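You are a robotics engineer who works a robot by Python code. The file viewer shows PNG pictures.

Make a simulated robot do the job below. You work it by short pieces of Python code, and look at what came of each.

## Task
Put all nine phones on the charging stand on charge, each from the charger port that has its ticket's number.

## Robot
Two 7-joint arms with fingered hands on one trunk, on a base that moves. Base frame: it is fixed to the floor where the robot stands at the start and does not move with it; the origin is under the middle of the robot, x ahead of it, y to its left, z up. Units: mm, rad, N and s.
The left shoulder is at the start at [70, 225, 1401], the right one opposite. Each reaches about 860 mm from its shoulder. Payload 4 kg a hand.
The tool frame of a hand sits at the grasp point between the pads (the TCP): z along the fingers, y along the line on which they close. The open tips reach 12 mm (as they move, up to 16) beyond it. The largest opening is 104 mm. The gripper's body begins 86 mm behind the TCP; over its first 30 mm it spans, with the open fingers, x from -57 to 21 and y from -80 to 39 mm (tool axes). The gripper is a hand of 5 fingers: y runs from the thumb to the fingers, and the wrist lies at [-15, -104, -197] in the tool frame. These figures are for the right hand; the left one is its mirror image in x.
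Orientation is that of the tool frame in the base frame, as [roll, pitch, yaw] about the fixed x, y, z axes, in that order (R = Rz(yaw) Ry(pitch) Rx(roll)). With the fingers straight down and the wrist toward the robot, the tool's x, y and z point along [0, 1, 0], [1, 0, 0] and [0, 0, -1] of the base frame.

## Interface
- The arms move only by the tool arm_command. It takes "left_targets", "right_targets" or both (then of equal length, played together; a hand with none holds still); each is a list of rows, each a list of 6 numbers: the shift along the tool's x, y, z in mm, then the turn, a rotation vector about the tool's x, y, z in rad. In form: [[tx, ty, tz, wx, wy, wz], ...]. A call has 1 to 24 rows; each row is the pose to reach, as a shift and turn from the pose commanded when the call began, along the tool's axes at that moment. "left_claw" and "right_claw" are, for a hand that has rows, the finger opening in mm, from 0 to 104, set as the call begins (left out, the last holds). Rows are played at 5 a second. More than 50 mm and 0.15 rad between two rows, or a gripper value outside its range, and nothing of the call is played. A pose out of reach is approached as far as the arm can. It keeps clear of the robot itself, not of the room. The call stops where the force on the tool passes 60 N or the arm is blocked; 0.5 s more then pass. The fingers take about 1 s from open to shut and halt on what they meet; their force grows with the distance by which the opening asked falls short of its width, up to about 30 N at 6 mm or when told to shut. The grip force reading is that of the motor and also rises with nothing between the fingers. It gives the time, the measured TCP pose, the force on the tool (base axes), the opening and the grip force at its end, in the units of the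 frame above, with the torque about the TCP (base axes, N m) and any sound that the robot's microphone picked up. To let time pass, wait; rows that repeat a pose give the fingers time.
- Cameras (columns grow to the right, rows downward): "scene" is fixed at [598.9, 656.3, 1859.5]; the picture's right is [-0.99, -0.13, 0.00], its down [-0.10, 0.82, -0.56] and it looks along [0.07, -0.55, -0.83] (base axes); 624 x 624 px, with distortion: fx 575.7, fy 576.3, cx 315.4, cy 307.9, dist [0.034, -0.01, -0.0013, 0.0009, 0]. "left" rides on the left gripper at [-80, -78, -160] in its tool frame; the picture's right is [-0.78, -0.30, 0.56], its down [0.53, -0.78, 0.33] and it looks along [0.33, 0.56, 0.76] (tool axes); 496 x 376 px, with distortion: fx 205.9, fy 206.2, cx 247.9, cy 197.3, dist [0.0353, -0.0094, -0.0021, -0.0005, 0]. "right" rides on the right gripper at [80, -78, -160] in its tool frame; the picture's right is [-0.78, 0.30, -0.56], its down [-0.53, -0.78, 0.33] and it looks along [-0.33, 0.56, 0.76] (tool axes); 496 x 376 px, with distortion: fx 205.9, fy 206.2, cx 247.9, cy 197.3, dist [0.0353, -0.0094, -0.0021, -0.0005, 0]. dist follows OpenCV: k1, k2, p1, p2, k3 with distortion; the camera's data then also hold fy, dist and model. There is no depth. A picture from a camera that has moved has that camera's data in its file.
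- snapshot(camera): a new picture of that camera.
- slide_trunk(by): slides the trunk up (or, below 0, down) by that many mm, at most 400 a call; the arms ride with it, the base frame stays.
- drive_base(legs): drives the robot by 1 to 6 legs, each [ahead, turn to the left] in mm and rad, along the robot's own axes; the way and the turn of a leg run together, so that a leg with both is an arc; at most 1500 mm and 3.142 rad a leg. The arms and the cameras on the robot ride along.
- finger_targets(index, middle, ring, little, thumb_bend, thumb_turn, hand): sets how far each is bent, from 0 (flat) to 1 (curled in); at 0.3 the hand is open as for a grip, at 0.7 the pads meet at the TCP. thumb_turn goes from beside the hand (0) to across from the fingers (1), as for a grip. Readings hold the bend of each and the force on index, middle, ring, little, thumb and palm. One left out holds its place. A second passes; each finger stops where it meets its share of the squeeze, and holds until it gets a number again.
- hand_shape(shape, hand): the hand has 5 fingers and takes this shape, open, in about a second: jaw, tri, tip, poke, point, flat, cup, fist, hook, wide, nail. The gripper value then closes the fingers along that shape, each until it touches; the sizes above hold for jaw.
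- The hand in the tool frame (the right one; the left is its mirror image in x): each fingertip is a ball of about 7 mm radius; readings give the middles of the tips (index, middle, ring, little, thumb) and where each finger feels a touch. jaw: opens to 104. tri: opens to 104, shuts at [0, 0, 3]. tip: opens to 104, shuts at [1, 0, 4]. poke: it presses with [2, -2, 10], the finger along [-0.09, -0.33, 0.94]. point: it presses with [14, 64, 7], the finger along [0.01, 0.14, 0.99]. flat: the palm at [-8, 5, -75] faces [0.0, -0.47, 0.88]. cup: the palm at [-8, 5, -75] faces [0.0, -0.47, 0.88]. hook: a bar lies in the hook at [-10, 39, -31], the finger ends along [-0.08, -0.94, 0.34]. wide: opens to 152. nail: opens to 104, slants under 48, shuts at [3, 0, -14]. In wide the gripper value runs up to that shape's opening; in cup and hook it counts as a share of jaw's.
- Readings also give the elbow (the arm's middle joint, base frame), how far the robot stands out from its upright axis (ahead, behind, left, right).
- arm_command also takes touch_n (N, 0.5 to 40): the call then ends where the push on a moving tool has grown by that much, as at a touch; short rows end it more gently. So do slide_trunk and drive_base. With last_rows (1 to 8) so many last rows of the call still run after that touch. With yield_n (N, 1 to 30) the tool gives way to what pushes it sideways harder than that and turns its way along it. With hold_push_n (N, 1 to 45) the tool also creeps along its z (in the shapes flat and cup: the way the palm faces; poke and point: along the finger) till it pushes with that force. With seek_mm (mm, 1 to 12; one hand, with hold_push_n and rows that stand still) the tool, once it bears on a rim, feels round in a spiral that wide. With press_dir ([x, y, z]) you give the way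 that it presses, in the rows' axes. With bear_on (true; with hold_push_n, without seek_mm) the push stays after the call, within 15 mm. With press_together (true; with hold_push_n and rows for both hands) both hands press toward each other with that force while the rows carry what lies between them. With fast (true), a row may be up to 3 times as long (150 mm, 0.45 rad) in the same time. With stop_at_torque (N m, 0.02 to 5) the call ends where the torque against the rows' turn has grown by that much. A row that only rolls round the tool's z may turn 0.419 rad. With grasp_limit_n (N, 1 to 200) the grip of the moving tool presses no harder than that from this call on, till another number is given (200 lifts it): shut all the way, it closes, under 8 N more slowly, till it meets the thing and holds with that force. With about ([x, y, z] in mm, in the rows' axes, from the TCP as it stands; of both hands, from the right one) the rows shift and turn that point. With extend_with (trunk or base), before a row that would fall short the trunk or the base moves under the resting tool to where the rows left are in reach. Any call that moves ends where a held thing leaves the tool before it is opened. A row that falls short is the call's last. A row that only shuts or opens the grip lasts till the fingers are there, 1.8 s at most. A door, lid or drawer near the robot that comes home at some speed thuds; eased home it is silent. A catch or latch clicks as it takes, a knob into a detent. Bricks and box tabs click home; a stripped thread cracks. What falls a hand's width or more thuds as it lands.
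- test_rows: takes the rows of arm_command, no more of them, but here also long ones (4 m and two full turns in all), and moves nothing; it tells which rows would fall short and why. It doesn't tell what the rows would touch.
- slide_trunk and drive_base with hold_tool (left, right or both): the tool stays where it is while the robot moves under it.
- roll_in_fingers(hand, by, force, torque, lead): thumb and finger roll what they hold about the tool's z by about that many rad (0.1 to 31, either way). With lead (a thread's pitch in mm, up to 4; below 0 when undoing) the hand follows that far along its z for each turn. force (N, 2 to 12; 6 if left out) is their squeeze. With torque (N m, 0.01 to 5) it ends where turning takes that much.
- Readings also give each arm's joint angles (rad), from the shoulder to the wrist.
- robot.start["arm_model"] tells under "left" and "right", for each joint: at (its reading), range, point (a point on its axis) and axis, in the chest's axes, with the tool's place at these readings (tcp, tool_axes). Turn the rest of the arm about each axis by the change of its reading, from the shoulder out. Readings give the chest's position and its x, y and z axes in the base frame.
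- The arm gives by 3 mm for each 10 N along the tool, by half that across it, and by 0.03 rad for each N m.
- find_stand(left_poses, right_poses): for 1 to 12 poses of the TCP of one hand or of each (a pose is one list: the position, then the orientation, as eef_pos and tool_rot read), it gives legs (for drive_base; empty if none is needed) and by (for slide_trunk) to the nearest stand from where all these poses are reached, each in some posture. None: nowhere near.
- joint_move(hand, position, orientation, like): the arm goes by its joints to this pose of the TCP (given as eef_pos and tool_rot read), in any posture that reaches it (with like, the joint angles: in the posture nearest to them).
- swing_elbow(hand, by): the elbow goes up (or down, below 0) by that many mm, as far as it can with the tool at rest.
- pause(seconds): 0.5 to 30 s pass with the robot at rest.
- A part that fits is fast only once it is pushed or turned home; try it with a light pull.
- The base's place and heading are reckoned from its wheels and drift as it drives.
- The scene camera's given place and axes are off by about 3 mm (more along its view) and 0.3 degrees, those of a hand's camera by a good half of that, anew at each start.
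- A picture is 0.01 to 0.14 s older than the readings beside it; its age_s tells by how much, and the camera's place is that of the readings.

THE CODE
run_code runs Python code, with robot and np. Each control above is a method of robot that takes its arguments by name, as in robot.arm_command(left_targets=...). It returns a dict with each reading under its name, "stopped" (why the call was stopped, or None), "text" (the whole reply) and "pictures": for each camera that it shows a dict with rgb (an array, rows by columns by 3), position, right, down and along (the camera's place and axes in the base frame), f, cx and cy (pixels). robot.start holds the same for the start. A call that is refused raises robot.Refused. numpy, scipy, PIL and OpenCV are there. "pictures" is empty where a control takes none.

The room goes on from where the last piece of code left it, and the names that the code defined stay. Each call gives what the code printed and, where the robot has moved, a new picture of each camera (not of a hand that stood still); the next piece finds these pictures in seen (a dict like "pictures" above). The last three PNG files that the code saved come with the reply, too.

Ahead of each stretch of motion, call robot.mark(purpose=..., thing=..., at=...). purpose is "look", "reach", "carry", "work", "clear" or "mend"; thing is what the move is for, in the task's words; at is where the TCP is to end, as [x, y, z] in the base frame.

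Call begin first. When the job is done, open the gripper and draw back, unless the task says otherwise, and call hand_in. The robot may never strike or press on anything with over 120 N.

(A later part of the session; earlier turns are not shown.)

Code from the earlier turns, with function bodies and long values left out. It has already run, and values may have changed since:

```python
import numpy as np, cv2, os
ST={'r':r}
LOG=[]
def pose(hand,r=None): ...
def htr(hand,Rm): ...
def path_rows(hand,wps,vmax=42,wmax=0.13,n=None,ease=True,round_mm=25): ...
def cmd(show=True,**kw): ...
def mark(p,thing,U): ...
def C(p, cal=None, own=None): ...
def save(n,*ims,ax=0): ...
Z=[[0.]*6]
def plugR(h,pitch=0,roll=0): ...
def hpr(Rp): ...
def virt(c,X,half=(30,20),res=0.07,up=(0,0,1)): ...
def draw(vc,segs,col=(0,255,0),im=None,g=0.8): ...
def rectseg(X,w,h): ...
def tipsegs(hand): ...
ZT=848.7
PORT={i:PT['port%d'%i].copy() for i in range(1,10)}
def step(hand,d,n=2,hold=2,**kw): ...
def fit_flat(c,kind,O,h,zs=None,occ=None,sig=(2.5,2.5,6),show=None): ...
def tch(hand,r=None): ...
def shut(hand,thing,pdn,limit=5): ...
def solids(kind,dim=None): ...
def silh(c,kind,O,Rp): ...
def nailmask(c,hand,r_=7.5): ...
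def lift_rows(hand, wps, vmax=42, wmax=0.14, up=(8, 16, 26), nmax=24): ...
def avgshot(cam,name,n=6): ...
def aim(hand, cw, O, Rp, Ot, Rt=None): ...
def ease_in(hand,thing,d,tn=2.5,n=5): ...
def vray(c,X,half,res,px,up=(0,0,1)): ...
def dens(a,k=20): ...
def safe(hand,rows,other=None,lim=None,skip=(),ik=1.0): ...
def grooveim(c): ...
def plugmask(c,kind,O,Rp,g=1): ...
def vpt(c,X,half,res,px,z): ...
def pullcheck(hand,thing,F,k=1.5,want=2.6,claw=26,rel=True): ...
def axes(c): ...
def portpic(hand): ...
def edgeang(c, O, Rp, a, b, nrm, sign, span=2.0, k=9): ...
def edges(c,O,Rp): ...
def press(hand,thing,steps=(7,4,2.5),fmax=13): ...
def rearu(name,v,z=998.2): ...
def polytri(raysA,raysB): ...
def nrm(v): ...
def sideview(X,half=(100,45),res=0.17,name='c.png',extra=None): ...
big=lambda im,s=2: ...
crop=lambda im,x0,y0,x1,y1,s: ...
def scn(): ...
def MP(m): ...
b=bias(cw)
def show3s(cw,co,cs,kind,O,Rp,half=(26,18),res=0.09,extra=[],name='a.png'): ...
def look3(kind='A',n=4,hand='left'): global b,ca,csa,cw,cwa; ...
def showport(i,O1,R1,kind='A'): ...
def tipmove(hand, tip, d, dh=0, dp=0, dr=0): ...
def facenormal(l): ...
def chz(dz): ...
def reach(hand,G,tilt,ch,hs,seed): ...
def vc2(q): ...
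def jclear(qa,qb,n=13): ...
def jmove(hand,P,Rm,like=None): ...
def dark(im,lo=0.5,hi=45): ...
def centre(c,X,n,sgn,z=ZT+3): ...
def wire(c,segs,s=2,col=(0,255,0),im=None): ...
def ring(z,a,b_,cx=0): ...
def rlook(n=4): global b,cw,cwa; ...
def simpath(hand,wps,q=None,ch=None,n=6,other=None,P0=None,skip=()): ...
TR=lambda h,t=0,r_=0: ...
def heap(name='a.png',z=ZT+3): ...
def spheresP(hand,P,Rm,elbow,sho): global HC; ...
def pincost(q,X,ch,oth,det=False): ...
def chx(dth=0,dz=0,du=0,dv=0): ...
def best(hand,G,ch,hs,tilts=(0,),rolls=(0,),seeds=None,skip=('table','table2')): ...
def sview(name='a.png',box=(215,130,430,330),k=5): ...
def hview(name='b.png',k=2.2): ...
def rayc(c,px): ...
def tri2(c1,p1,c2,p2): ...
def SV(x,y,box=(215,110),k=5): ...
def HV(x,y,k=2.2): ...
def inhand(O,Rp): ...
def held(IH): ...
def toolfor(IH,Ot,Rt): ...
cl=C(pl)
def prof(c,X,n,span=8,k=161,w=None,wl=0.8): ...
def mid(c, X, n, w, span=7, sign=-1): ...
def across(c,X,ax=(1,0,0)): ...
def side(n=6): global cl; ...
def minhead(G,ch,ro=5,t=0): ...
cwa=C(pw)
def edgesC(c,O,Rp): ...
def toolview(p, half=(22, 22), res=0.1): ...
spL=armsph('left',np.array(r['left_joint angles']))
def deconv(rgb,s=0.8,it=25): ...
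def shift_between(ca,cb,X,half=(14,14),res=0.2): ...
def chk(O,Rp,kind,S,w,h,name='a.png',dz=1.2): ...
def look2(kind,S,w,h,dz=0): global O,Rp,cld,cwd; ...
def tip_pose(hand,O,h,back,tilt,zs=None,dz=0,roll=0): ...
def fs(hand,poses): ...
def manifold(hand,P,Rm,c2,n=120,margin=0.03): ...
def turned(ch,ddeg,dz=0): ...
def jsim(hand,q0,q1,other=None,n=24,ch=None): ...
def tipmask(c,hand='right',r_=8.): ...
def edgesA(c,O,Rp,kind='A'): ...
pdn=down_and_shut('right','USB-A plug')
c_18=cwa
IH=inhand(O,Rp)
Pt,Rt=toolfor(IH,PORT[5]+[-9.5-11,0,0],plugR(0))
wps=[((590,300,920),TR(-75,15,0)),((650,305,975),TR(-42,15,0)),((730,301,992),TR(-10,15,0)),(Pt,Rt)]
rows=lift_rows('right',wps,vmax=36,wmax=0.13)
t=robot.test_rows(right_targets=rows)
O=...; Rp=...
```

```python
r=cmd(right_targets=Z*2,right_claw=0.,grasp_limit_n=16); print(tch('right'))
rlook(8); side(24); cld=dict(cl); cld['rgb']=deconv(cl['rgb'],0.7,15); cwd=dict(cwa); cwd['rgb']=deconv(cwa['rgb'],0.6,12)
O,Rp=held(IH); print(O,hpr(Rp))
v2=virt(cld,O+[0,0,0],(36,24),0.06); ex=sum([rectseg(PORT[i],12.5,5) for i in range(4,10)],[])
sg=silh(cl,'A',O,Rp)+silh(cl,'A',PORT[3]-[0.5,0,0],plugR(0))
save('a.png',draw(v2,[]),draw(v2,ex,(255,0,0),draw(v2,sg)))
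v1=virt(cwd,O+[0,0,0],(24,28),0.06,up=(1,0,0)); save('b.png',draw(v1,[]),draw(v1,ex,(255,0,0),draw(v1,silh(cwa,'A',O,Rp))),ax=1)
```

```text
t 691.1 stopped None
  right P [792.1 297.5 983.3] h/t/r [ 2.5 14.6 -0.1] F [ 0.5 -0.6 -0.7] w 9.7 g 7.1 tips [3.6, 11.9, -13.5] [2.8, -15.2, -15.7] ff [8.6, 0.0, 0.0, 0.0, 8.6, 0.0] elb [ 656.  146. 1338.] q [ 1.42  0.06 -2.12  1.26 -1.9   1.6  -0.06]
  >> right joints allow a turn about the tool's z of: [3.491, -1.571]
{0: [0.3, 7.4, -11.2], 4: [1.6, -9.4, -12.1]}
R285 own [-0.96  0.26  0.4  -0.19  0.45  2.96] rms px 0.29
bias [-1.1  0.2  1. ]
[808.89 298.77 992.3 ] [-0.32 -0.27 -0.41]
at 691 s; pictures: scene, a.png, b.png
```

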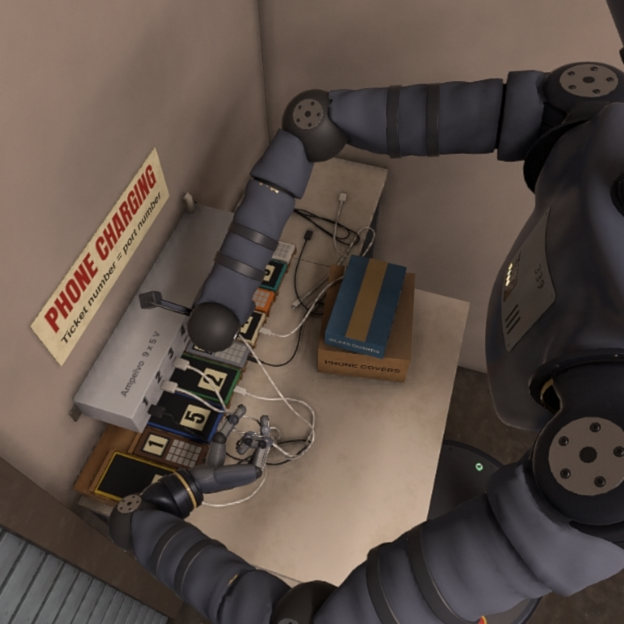

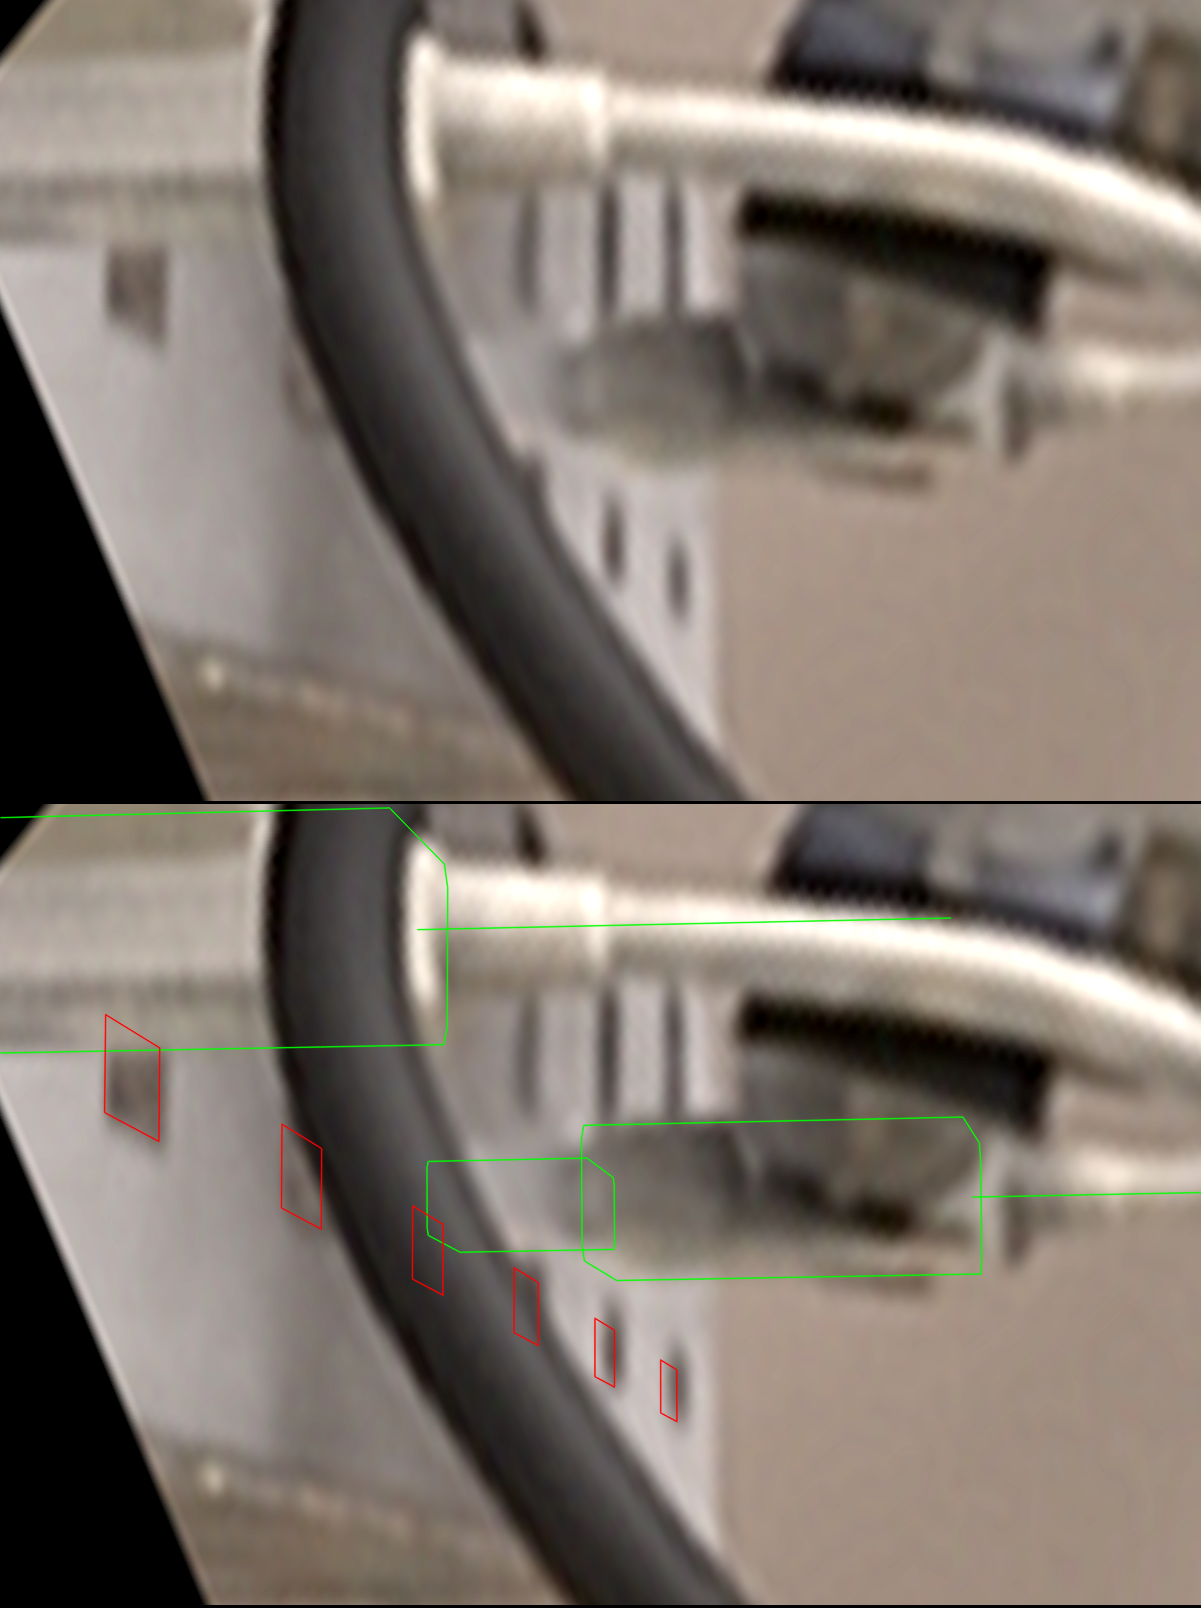

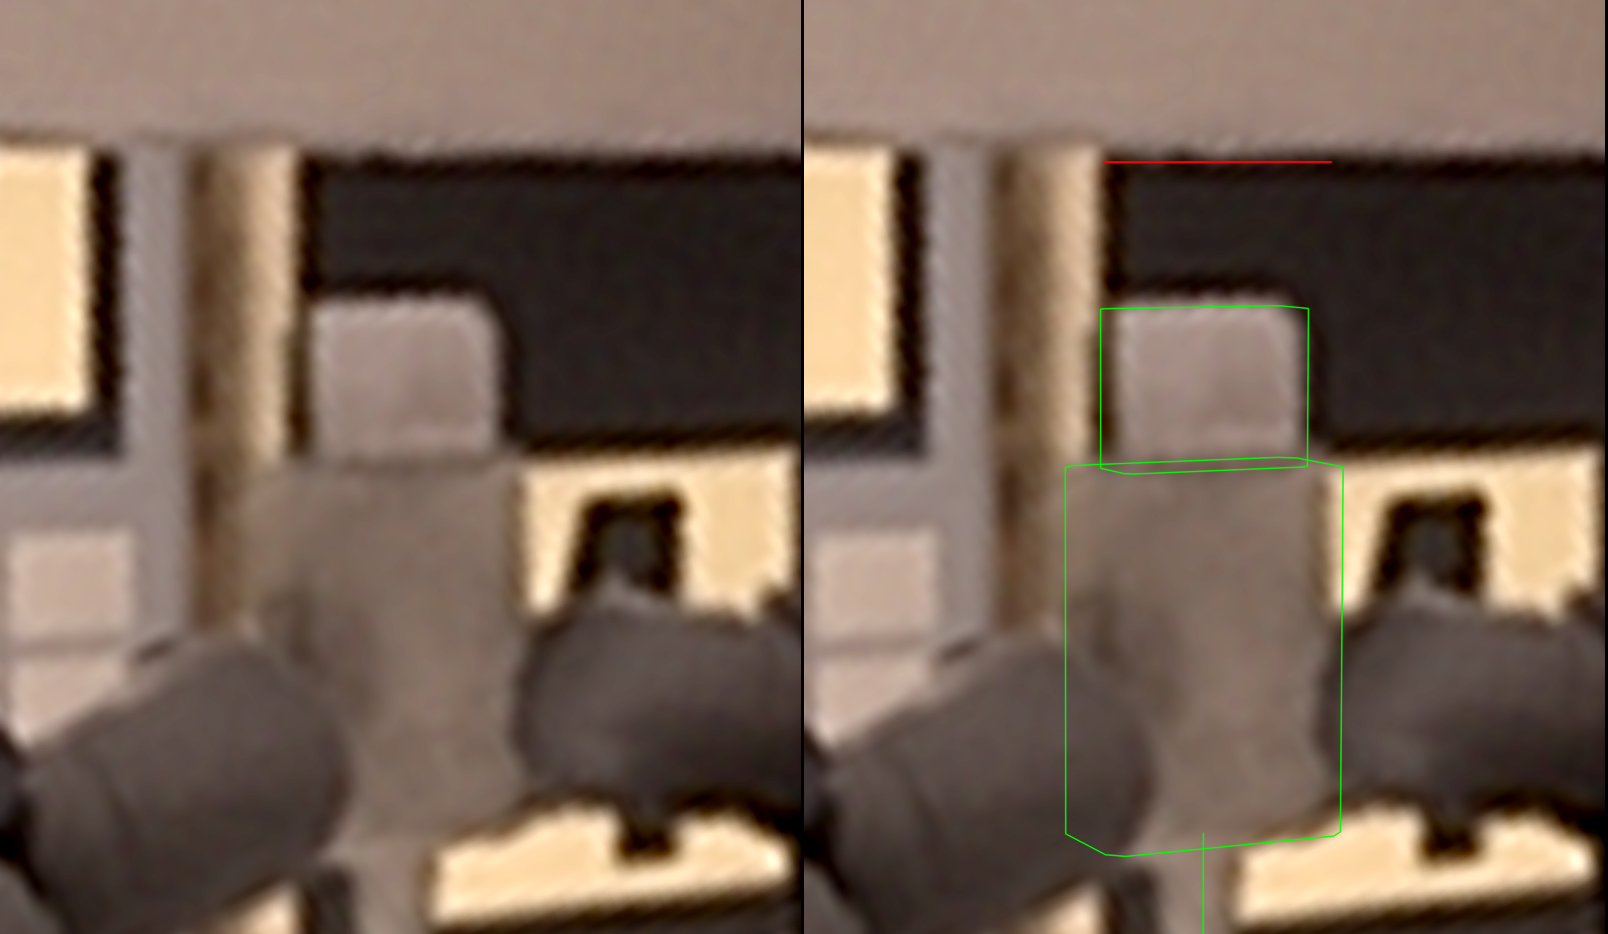

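```python
import linecache,re
ks=sorted([k for k in linecache.cache if re.fullmatch(r'code\d+',k)],key=lambda k:int(k[4:]))
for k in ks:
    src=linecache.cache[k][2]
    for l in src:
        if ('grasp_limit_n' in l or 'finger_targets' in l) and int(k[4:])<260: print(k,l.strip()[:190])
for i in range(112,124): print(i,LOG[i]['time'],LOG[i]['left_grip_force'],LOG[i]['left_finger forces'],[l for l in LOG[i]['text'].split('\n') if 'squeez' in l])
print([l for r_ in LOG[-4:] for l in r_['text'].split('\n') if 'squeez' in l or 'grip ' in l])
```

```text
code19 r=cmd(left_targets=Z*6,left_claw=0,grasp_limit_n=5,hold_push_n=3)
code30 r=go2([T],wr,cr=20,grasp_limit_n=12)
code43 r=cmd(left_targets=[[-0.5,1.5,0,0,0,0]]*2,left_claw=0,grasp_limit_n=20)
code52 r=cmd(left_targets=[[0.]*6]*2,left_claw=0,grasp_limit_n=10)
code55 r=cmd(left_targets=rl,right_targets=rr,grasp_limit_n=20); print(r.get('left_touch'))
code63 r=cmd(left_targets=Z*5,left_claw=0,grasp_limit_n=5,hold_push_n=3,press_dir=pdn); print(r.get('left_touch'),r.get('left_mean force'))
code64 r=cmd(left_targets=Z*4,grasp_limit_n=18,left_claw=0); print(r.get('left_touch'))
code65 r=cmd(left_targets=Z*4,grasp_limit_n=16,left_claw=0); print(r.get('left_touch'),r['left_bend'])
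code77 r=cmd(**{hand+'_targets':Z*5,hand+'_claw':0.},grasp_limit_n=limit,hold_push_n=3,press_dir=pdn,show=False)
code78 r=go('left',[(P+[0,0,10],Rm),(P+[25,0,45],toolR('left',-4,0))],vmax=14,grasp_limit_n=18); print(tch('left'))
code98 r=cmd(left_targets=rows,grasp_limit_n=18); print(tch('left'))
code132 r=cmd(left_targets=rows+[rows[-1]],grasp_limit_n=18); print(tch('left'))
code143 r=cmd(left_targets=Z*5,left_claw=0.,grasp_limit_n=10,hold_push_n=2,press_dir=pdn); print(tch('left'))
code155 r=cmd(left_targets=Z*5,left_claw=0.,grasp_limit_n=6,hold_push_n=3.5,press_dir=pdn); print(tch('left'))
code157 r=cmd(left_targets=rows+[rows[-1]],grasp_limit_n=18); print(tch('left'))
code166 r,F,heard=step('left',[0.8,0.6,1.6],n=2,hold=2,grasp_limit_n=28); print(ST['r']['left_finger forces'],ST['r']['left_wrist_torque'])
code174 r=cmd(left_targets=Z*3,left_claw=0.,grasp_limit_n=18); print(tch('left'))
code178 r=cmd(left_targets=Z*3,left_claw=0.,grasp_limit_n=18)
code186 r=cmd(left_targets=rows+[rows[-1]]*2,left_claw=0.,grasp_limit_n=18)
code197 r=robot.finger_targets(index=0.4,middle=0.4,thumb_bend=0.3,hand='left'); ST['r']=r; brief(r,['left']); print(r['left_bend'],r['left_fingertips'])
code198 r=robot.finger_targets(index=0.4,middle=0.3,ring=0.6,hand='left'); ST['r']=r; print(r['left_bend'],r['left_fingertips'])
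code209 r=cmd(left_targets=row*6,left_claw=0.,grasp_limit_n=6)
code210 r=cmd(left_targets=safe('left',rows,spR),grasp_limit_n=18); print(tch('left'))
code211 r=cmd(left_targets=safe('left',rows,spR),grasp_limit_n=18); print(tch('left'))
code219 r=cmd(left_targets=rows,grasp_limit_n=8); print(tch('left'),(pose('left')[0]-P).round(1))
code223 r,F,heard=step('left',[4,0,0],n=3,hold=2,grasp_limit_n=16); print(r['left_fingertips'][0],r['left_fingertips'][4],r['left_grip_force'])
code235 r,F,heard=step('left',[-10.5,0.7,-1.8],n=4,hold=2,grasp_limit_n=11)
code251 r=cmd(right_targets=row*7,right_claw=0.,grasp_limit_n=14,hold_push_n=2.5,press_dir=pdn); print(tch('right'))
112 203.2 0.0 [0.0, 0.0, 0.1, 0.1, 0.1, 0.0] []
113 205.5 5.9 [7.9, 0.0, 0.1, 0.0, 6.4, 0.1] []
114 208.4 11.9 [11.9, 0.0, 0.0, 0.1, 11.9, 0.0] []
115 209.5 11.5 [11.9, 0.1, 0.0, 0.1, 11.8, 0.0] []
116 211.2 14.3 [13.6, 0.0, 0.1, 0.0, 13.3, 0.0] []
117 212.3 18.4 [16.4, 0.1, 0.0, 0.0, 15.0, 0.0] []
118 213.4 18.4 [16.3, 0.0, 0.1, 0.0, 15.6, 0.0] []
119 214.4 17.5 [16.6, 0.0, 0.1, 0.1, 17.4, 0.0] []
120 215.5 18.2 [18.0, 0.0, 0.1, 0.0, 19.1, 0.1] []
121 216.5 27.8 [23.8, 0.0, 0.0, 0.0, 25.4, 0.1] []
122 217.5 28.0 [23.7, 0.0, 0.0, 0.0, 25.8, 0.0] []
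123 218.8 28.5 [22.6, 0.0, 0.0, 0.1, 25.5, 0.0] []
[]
at 691 s; pictures: none, as the robot has not moved
```

```python
IH=inhand(np.array([809.3,299.8,993.1]),plugR(0,-1,0))
Pt,Rt=toolfor(IH,PORT[5]+[-12.3,0,0],plugR(0)); 
rows=path_rows('right',[(Pt,Rt)],n=3); rows+=[rows[-1]]
safe('right',rows,spL); mark('carry','USB-A plug of phone 5 to port 5',Pt)
r=cmd(right_targets=rows)
def lookA(i,kind='A'):
    global cld,cwd,O,Rp
    rlook(8); side(20); cld=dict(cl); cld['rgb']=deconv(cl['rgb'],0.7,15); cwd=dict(cwa); cwd['rgb']=deconv(cwa['rgb'],0.6,12)
    O,Rp=held(IH); print('held',O,hpr(Rp).round(1),'tip depth %.1f'%(O[0]+9.8-PORT[i][0]))
    ex=sum([rectseg(PORT[k],12.5,5) for k in range(4,10)],[])
    v1=virt(cwd,O,(22,24),0.07,up=(1,0,0)); v2=virt(cld,O-[4,0,0],(34,24),0.07)
    save('a.png',np.concatenate([draw(v1,[]),draw(v2,[])],1),np.concatenate([draw(v1,rectseg(PORT[i],12.5,5),(255,0,0),draw(v1,silh(cwa,kind,O,Rp))),draw(v2,ex,(255,0,0),draw(v2,silh(cl,kind,O,Rp)))],1))
lookA(5)
```

```text
right 4 rows; q [ 1.43  0.06 -2.12  1.27 -1.91  1.6  -0.05] {'charger': (19.9, 2), 'cordsA': (29.6, 0), 'ikerr': (-0.0, 3)}
t 692.0 stopped None
  right P [799.7 296.9 983.4] h/t/r [ 2.6 15.4 -0. ] F [-2.  -0.1 -0.1] w 9.7 g 7.2 tips [3.6, 11.9, -13.5] [2.8, -15.2, -15.7] ff [8.6, 0.0, 0.1, 0.1, 8.7, 0.1] elb [ 653.  149. 1338.] q [ 1.43  0.06 -2.12  1.26 -1.91  1.6  -0.06]
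  >> right joints allow a turn about the tool's z of: [3.491, -1.571]
R286 own [-0.4  -0.07  0.18  0.    0.68  3.15] rms px 0.19
bias [ 1.  -0.3  0.5]
held [814.57 299.54 993.93] [ 0.1 -0.2  0.2] tip depth -2.7
at 692 s; pictures: scene, right, a.png
```

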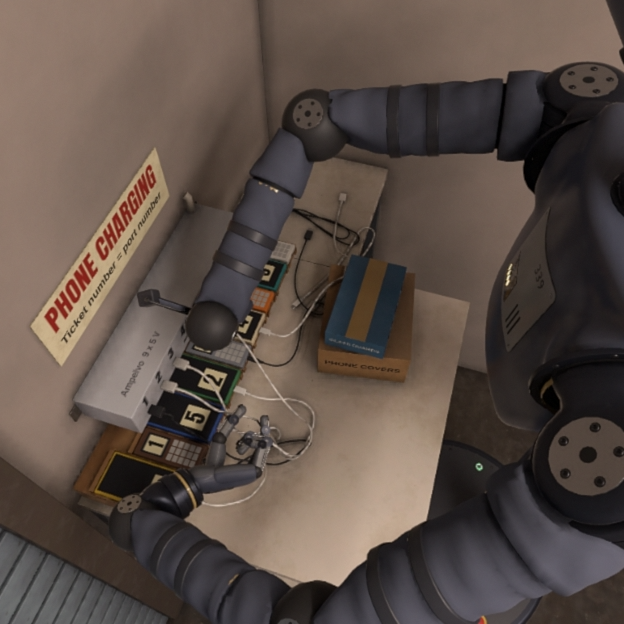

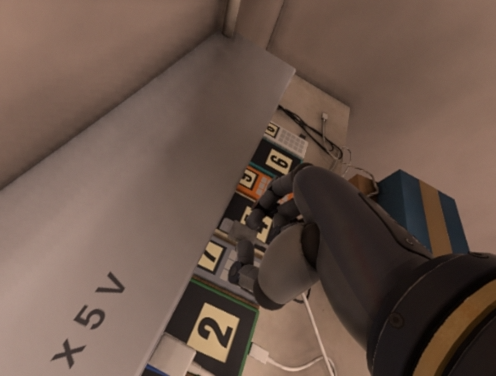

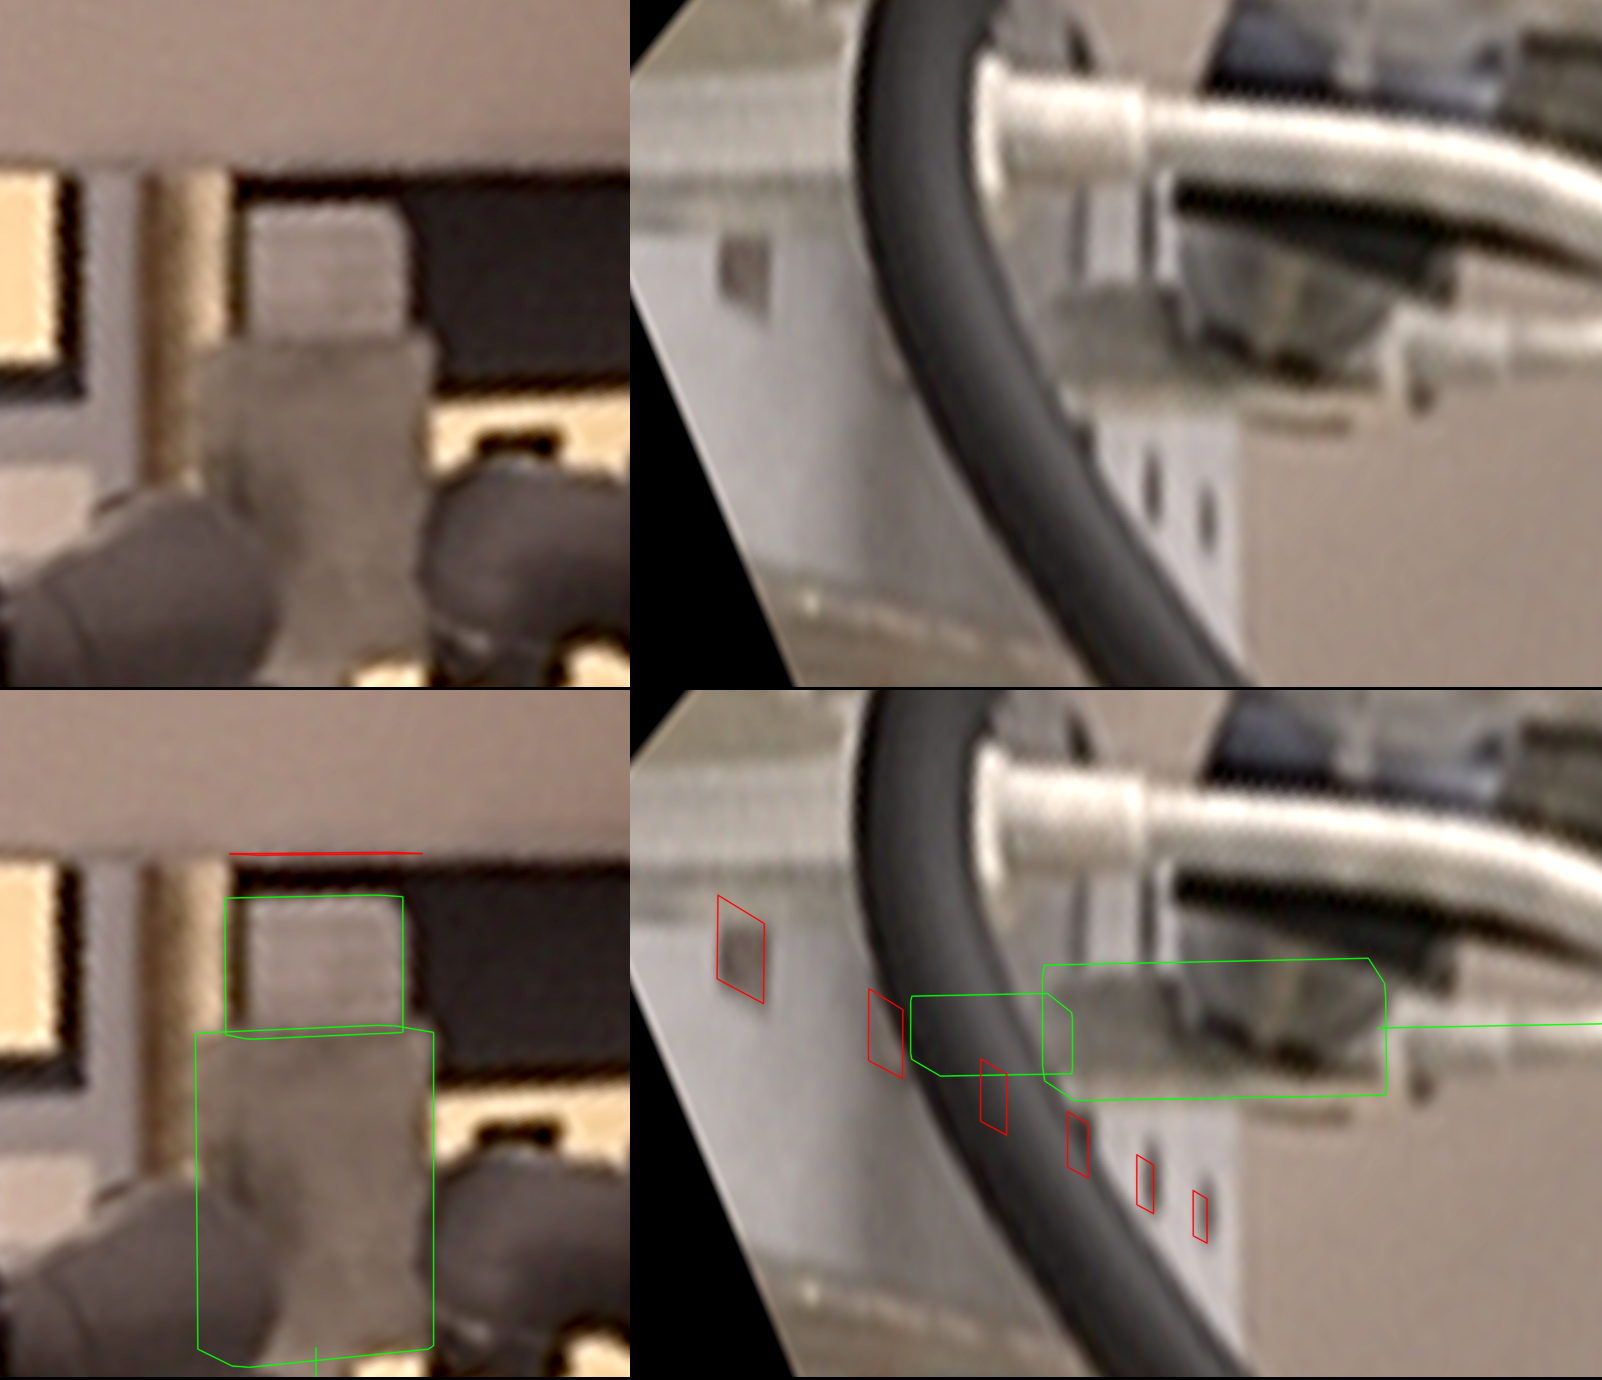

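```python
r=ease_in('right','USB-A plug into port 5',(7,-0.3,0.8),tn=2.5,n=5)
lookA(5)
```

```text
moved [4.9 0.9 1. ] F [-0.7 -0.8 -0.8] w 9.9 stopped in row 6 (right hand): the force on the tool changed by as much as was asked; the commanded pose now lies on the row's line, as far along as the tool got [] {0: [2.1, 6.6, -11.5], 4: [2.3, -8.9, -13.8]}
R287 own [-0.44 -0.02  0.58 -0.03  0.66  3.09] rms px 0.35
bias [0.4 1.6 0.3]
held [820.09 298.58 995.12] [ 0.1 -0.1  0.1] tip depth 2.8
at 694 s; pictures: scene, right, a.png
```

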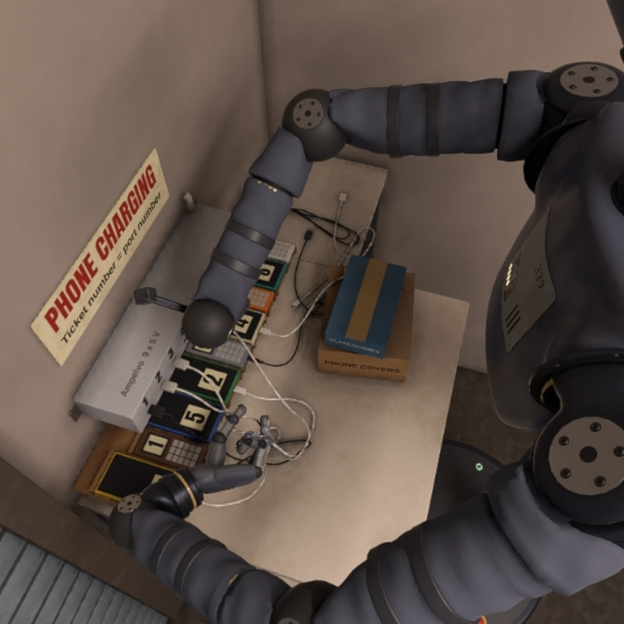

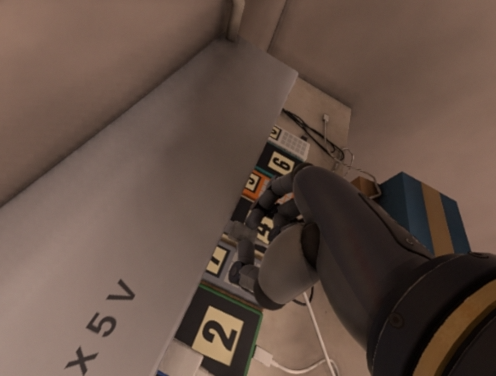

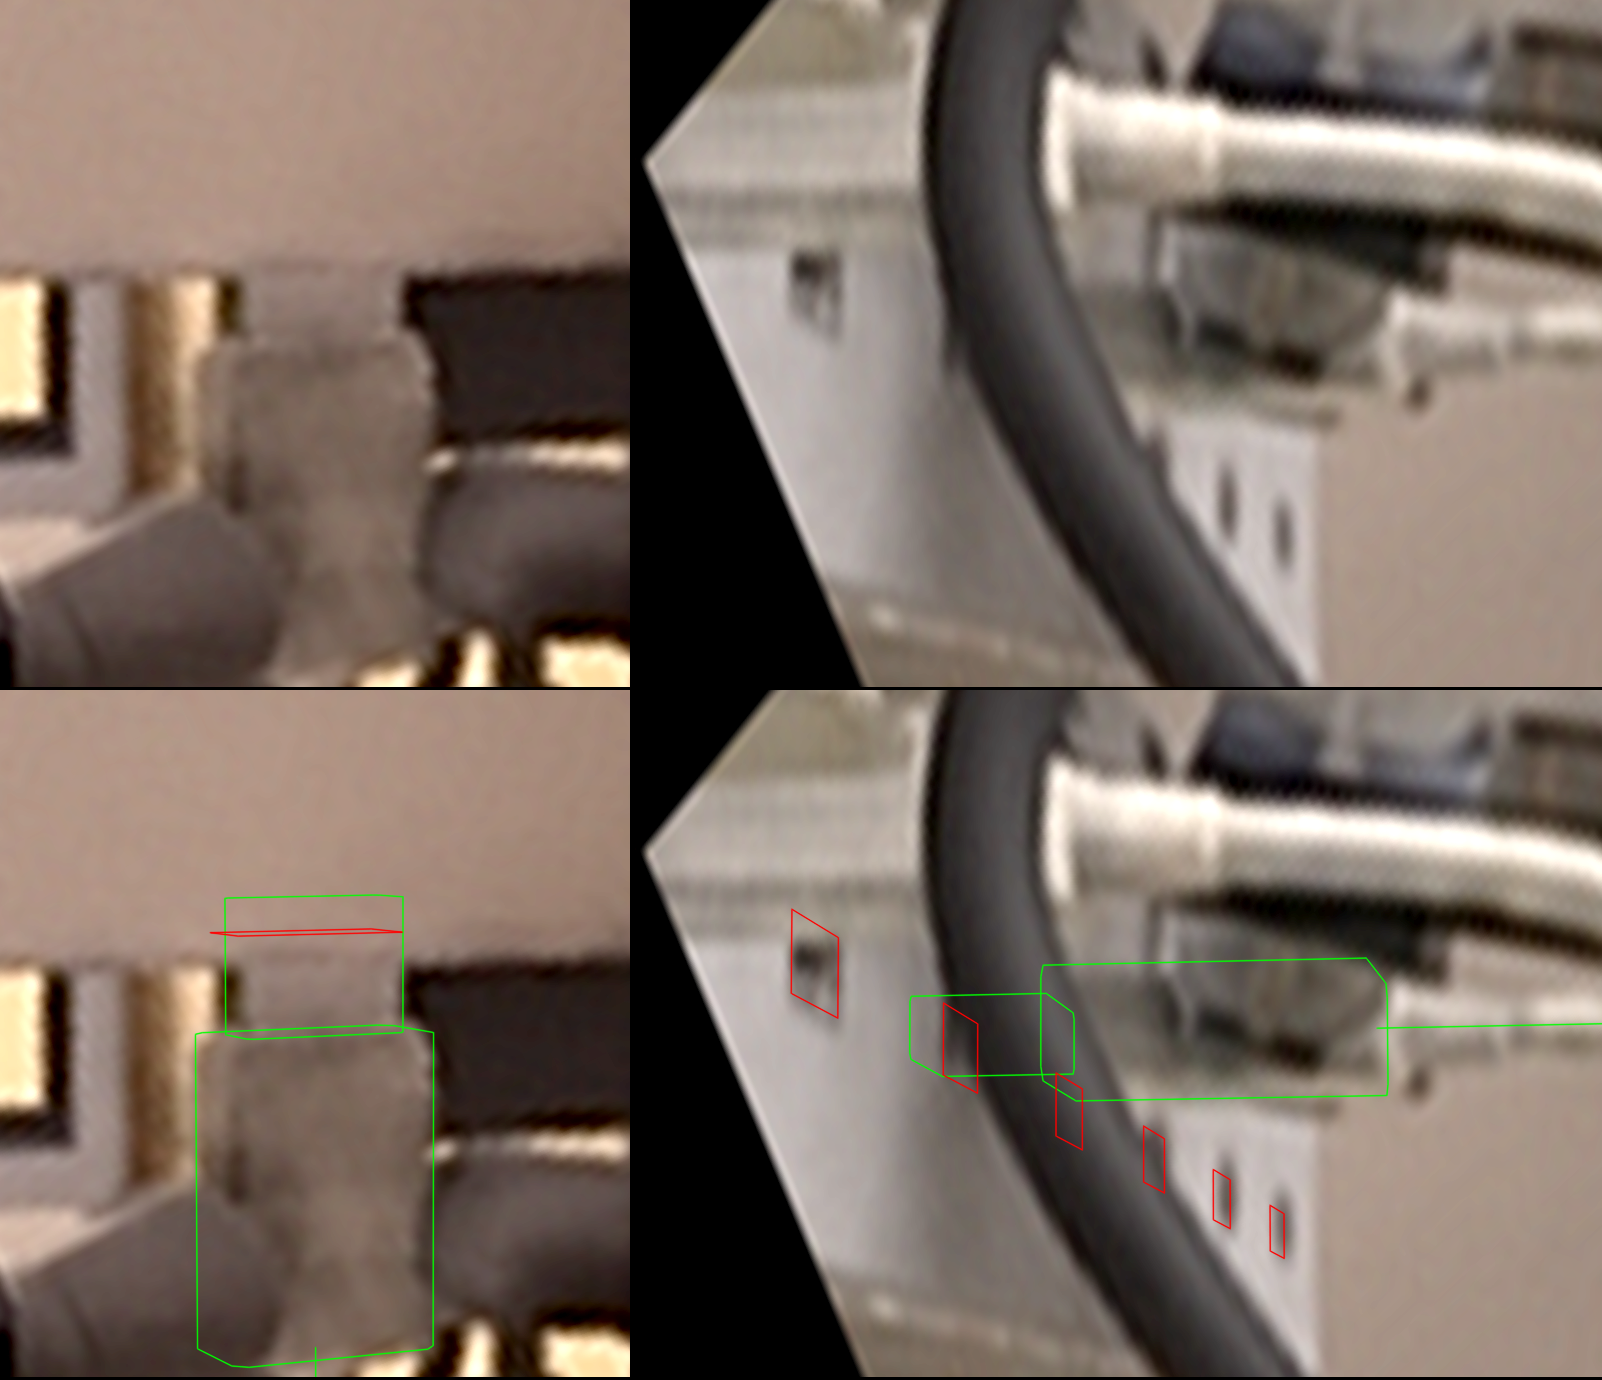

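```python
mark('work','press home USB-A plug in port 5',pose('right')[0]+[7,0,0])
r,F,heard=step('right',[3.5,0,-0.3],n=3,hold=2,grasp_limit_n=20); print(r['right_grip_force'],r['right_finger forces'])
lookA(5)
```

```text
P [806.7 297.1 985.7] F [-3.9 -2.   0.6] w 9.6 ff 18.2 touch [1.3, 7.1, -11.6] [1.3, -8.9, -13.4] [] None
19.9 [18.2, 0.0, 0.0, 0.1, 17.2, 0.1]
R288 own [-0.07 -0.15  0.89 -0.14  1.02  5.24] rms px 0.45
bias [-0.3  0.5  1. ]
held [822.95 299.05 995.73] [ 0.1 -0.1  0.1] tip depth 5.6
at 696 s; pictures: scene, a.png
```

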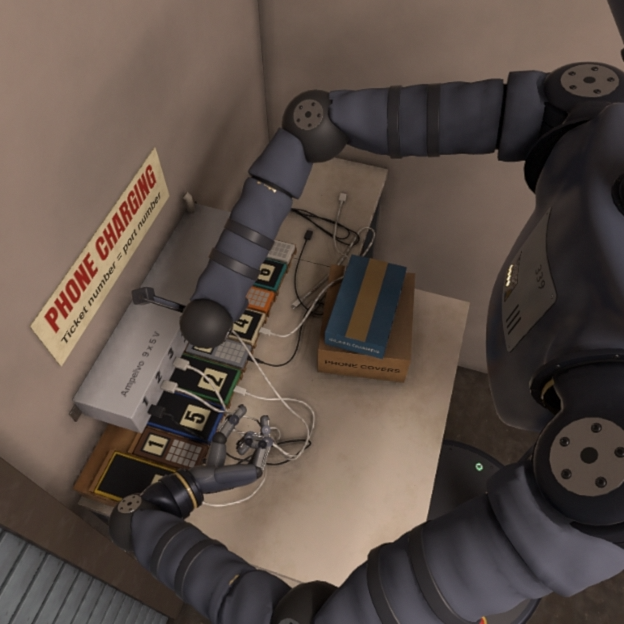

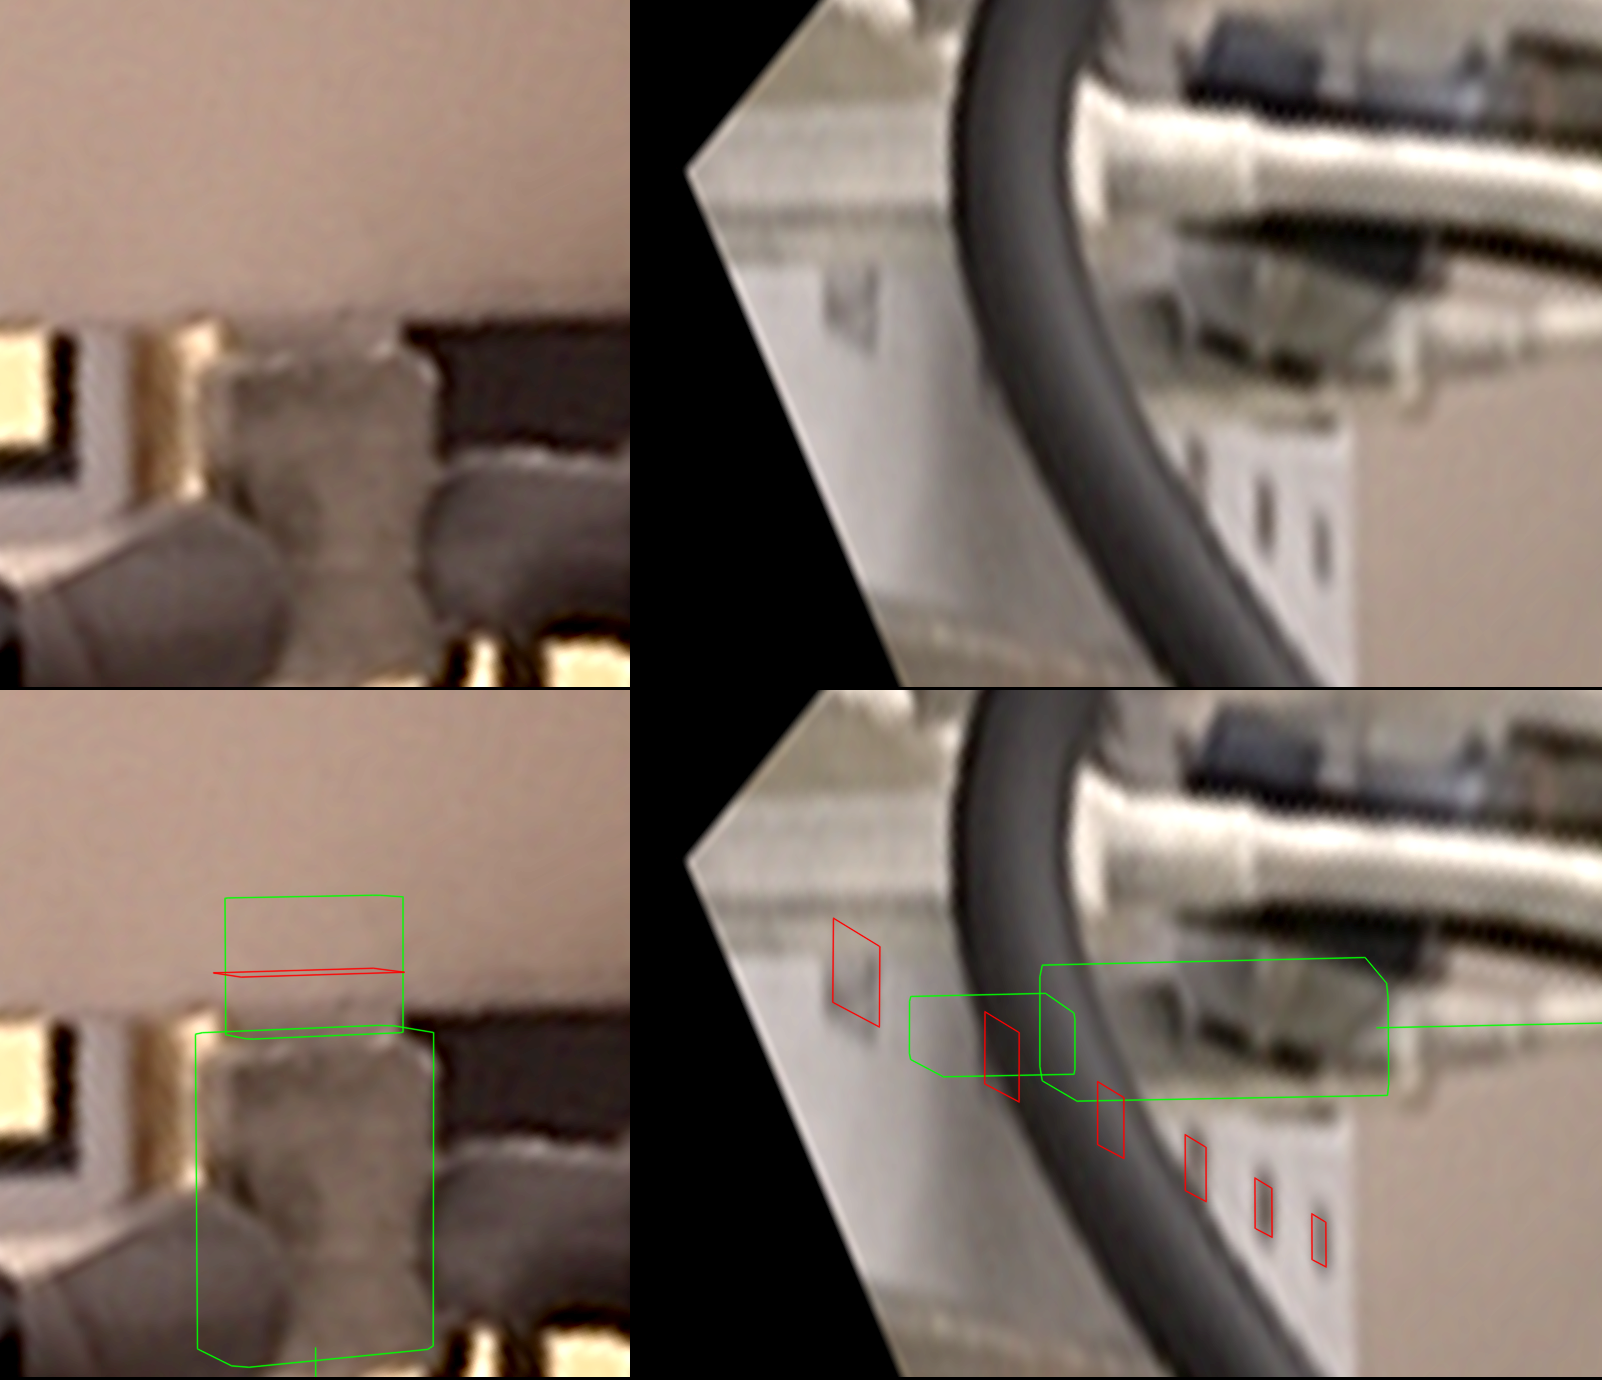

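```python
r,F,heard=step('right',[4.5,-0.8,-0.8],n=3,hold=2)
if not heard and abs(F[1])<3 and abs(F[2])<3 and F[0]>-13: F,heard=press('right','USB-A plug in port 5',steps=(3,2,1.5),fmax=14)
lookA(5)
```

```text
P [808.5 296.6 983.3] F [-8.4 -1.3  0.8] w 9.6 ff 18.2 touch [2.8, 6.7, -12.2] [1.9, -8.7, -15.0] [] None
 P [808.2 295.2 984.1] F [-11.   -1.8   1.4] w 9.7 ff 19.1 touch [2.0, 6.7, -13.1] [0.7, -9.4, -15.2] [] None
 P [812.  296.2 984. ] F [-11.9  -1.8   0.8] w 10.0 ff 19.5 touch [2.0, 6.8, -11.3] [1.8, -8.9, -15.1] [] None
 P [812.8 297.1 984.4] F [-10.7  -0.5   0.4] w 10.0 ff 19.1 touch [2.9, 7.0, -13.4] [2.4, -9.5, -14.8] ['heard: snap'] None
R289 own [-0.29  0.14  0.46 -0.15  0.75  3.24] rms px 0.77
bias [-0.2  0.7 -0. ]
held [828.92 298.84 995.45] [ 0.2 -0.1  0.2] tip depth 11.6
at 700 s; pictures: scene, right, a.png
```

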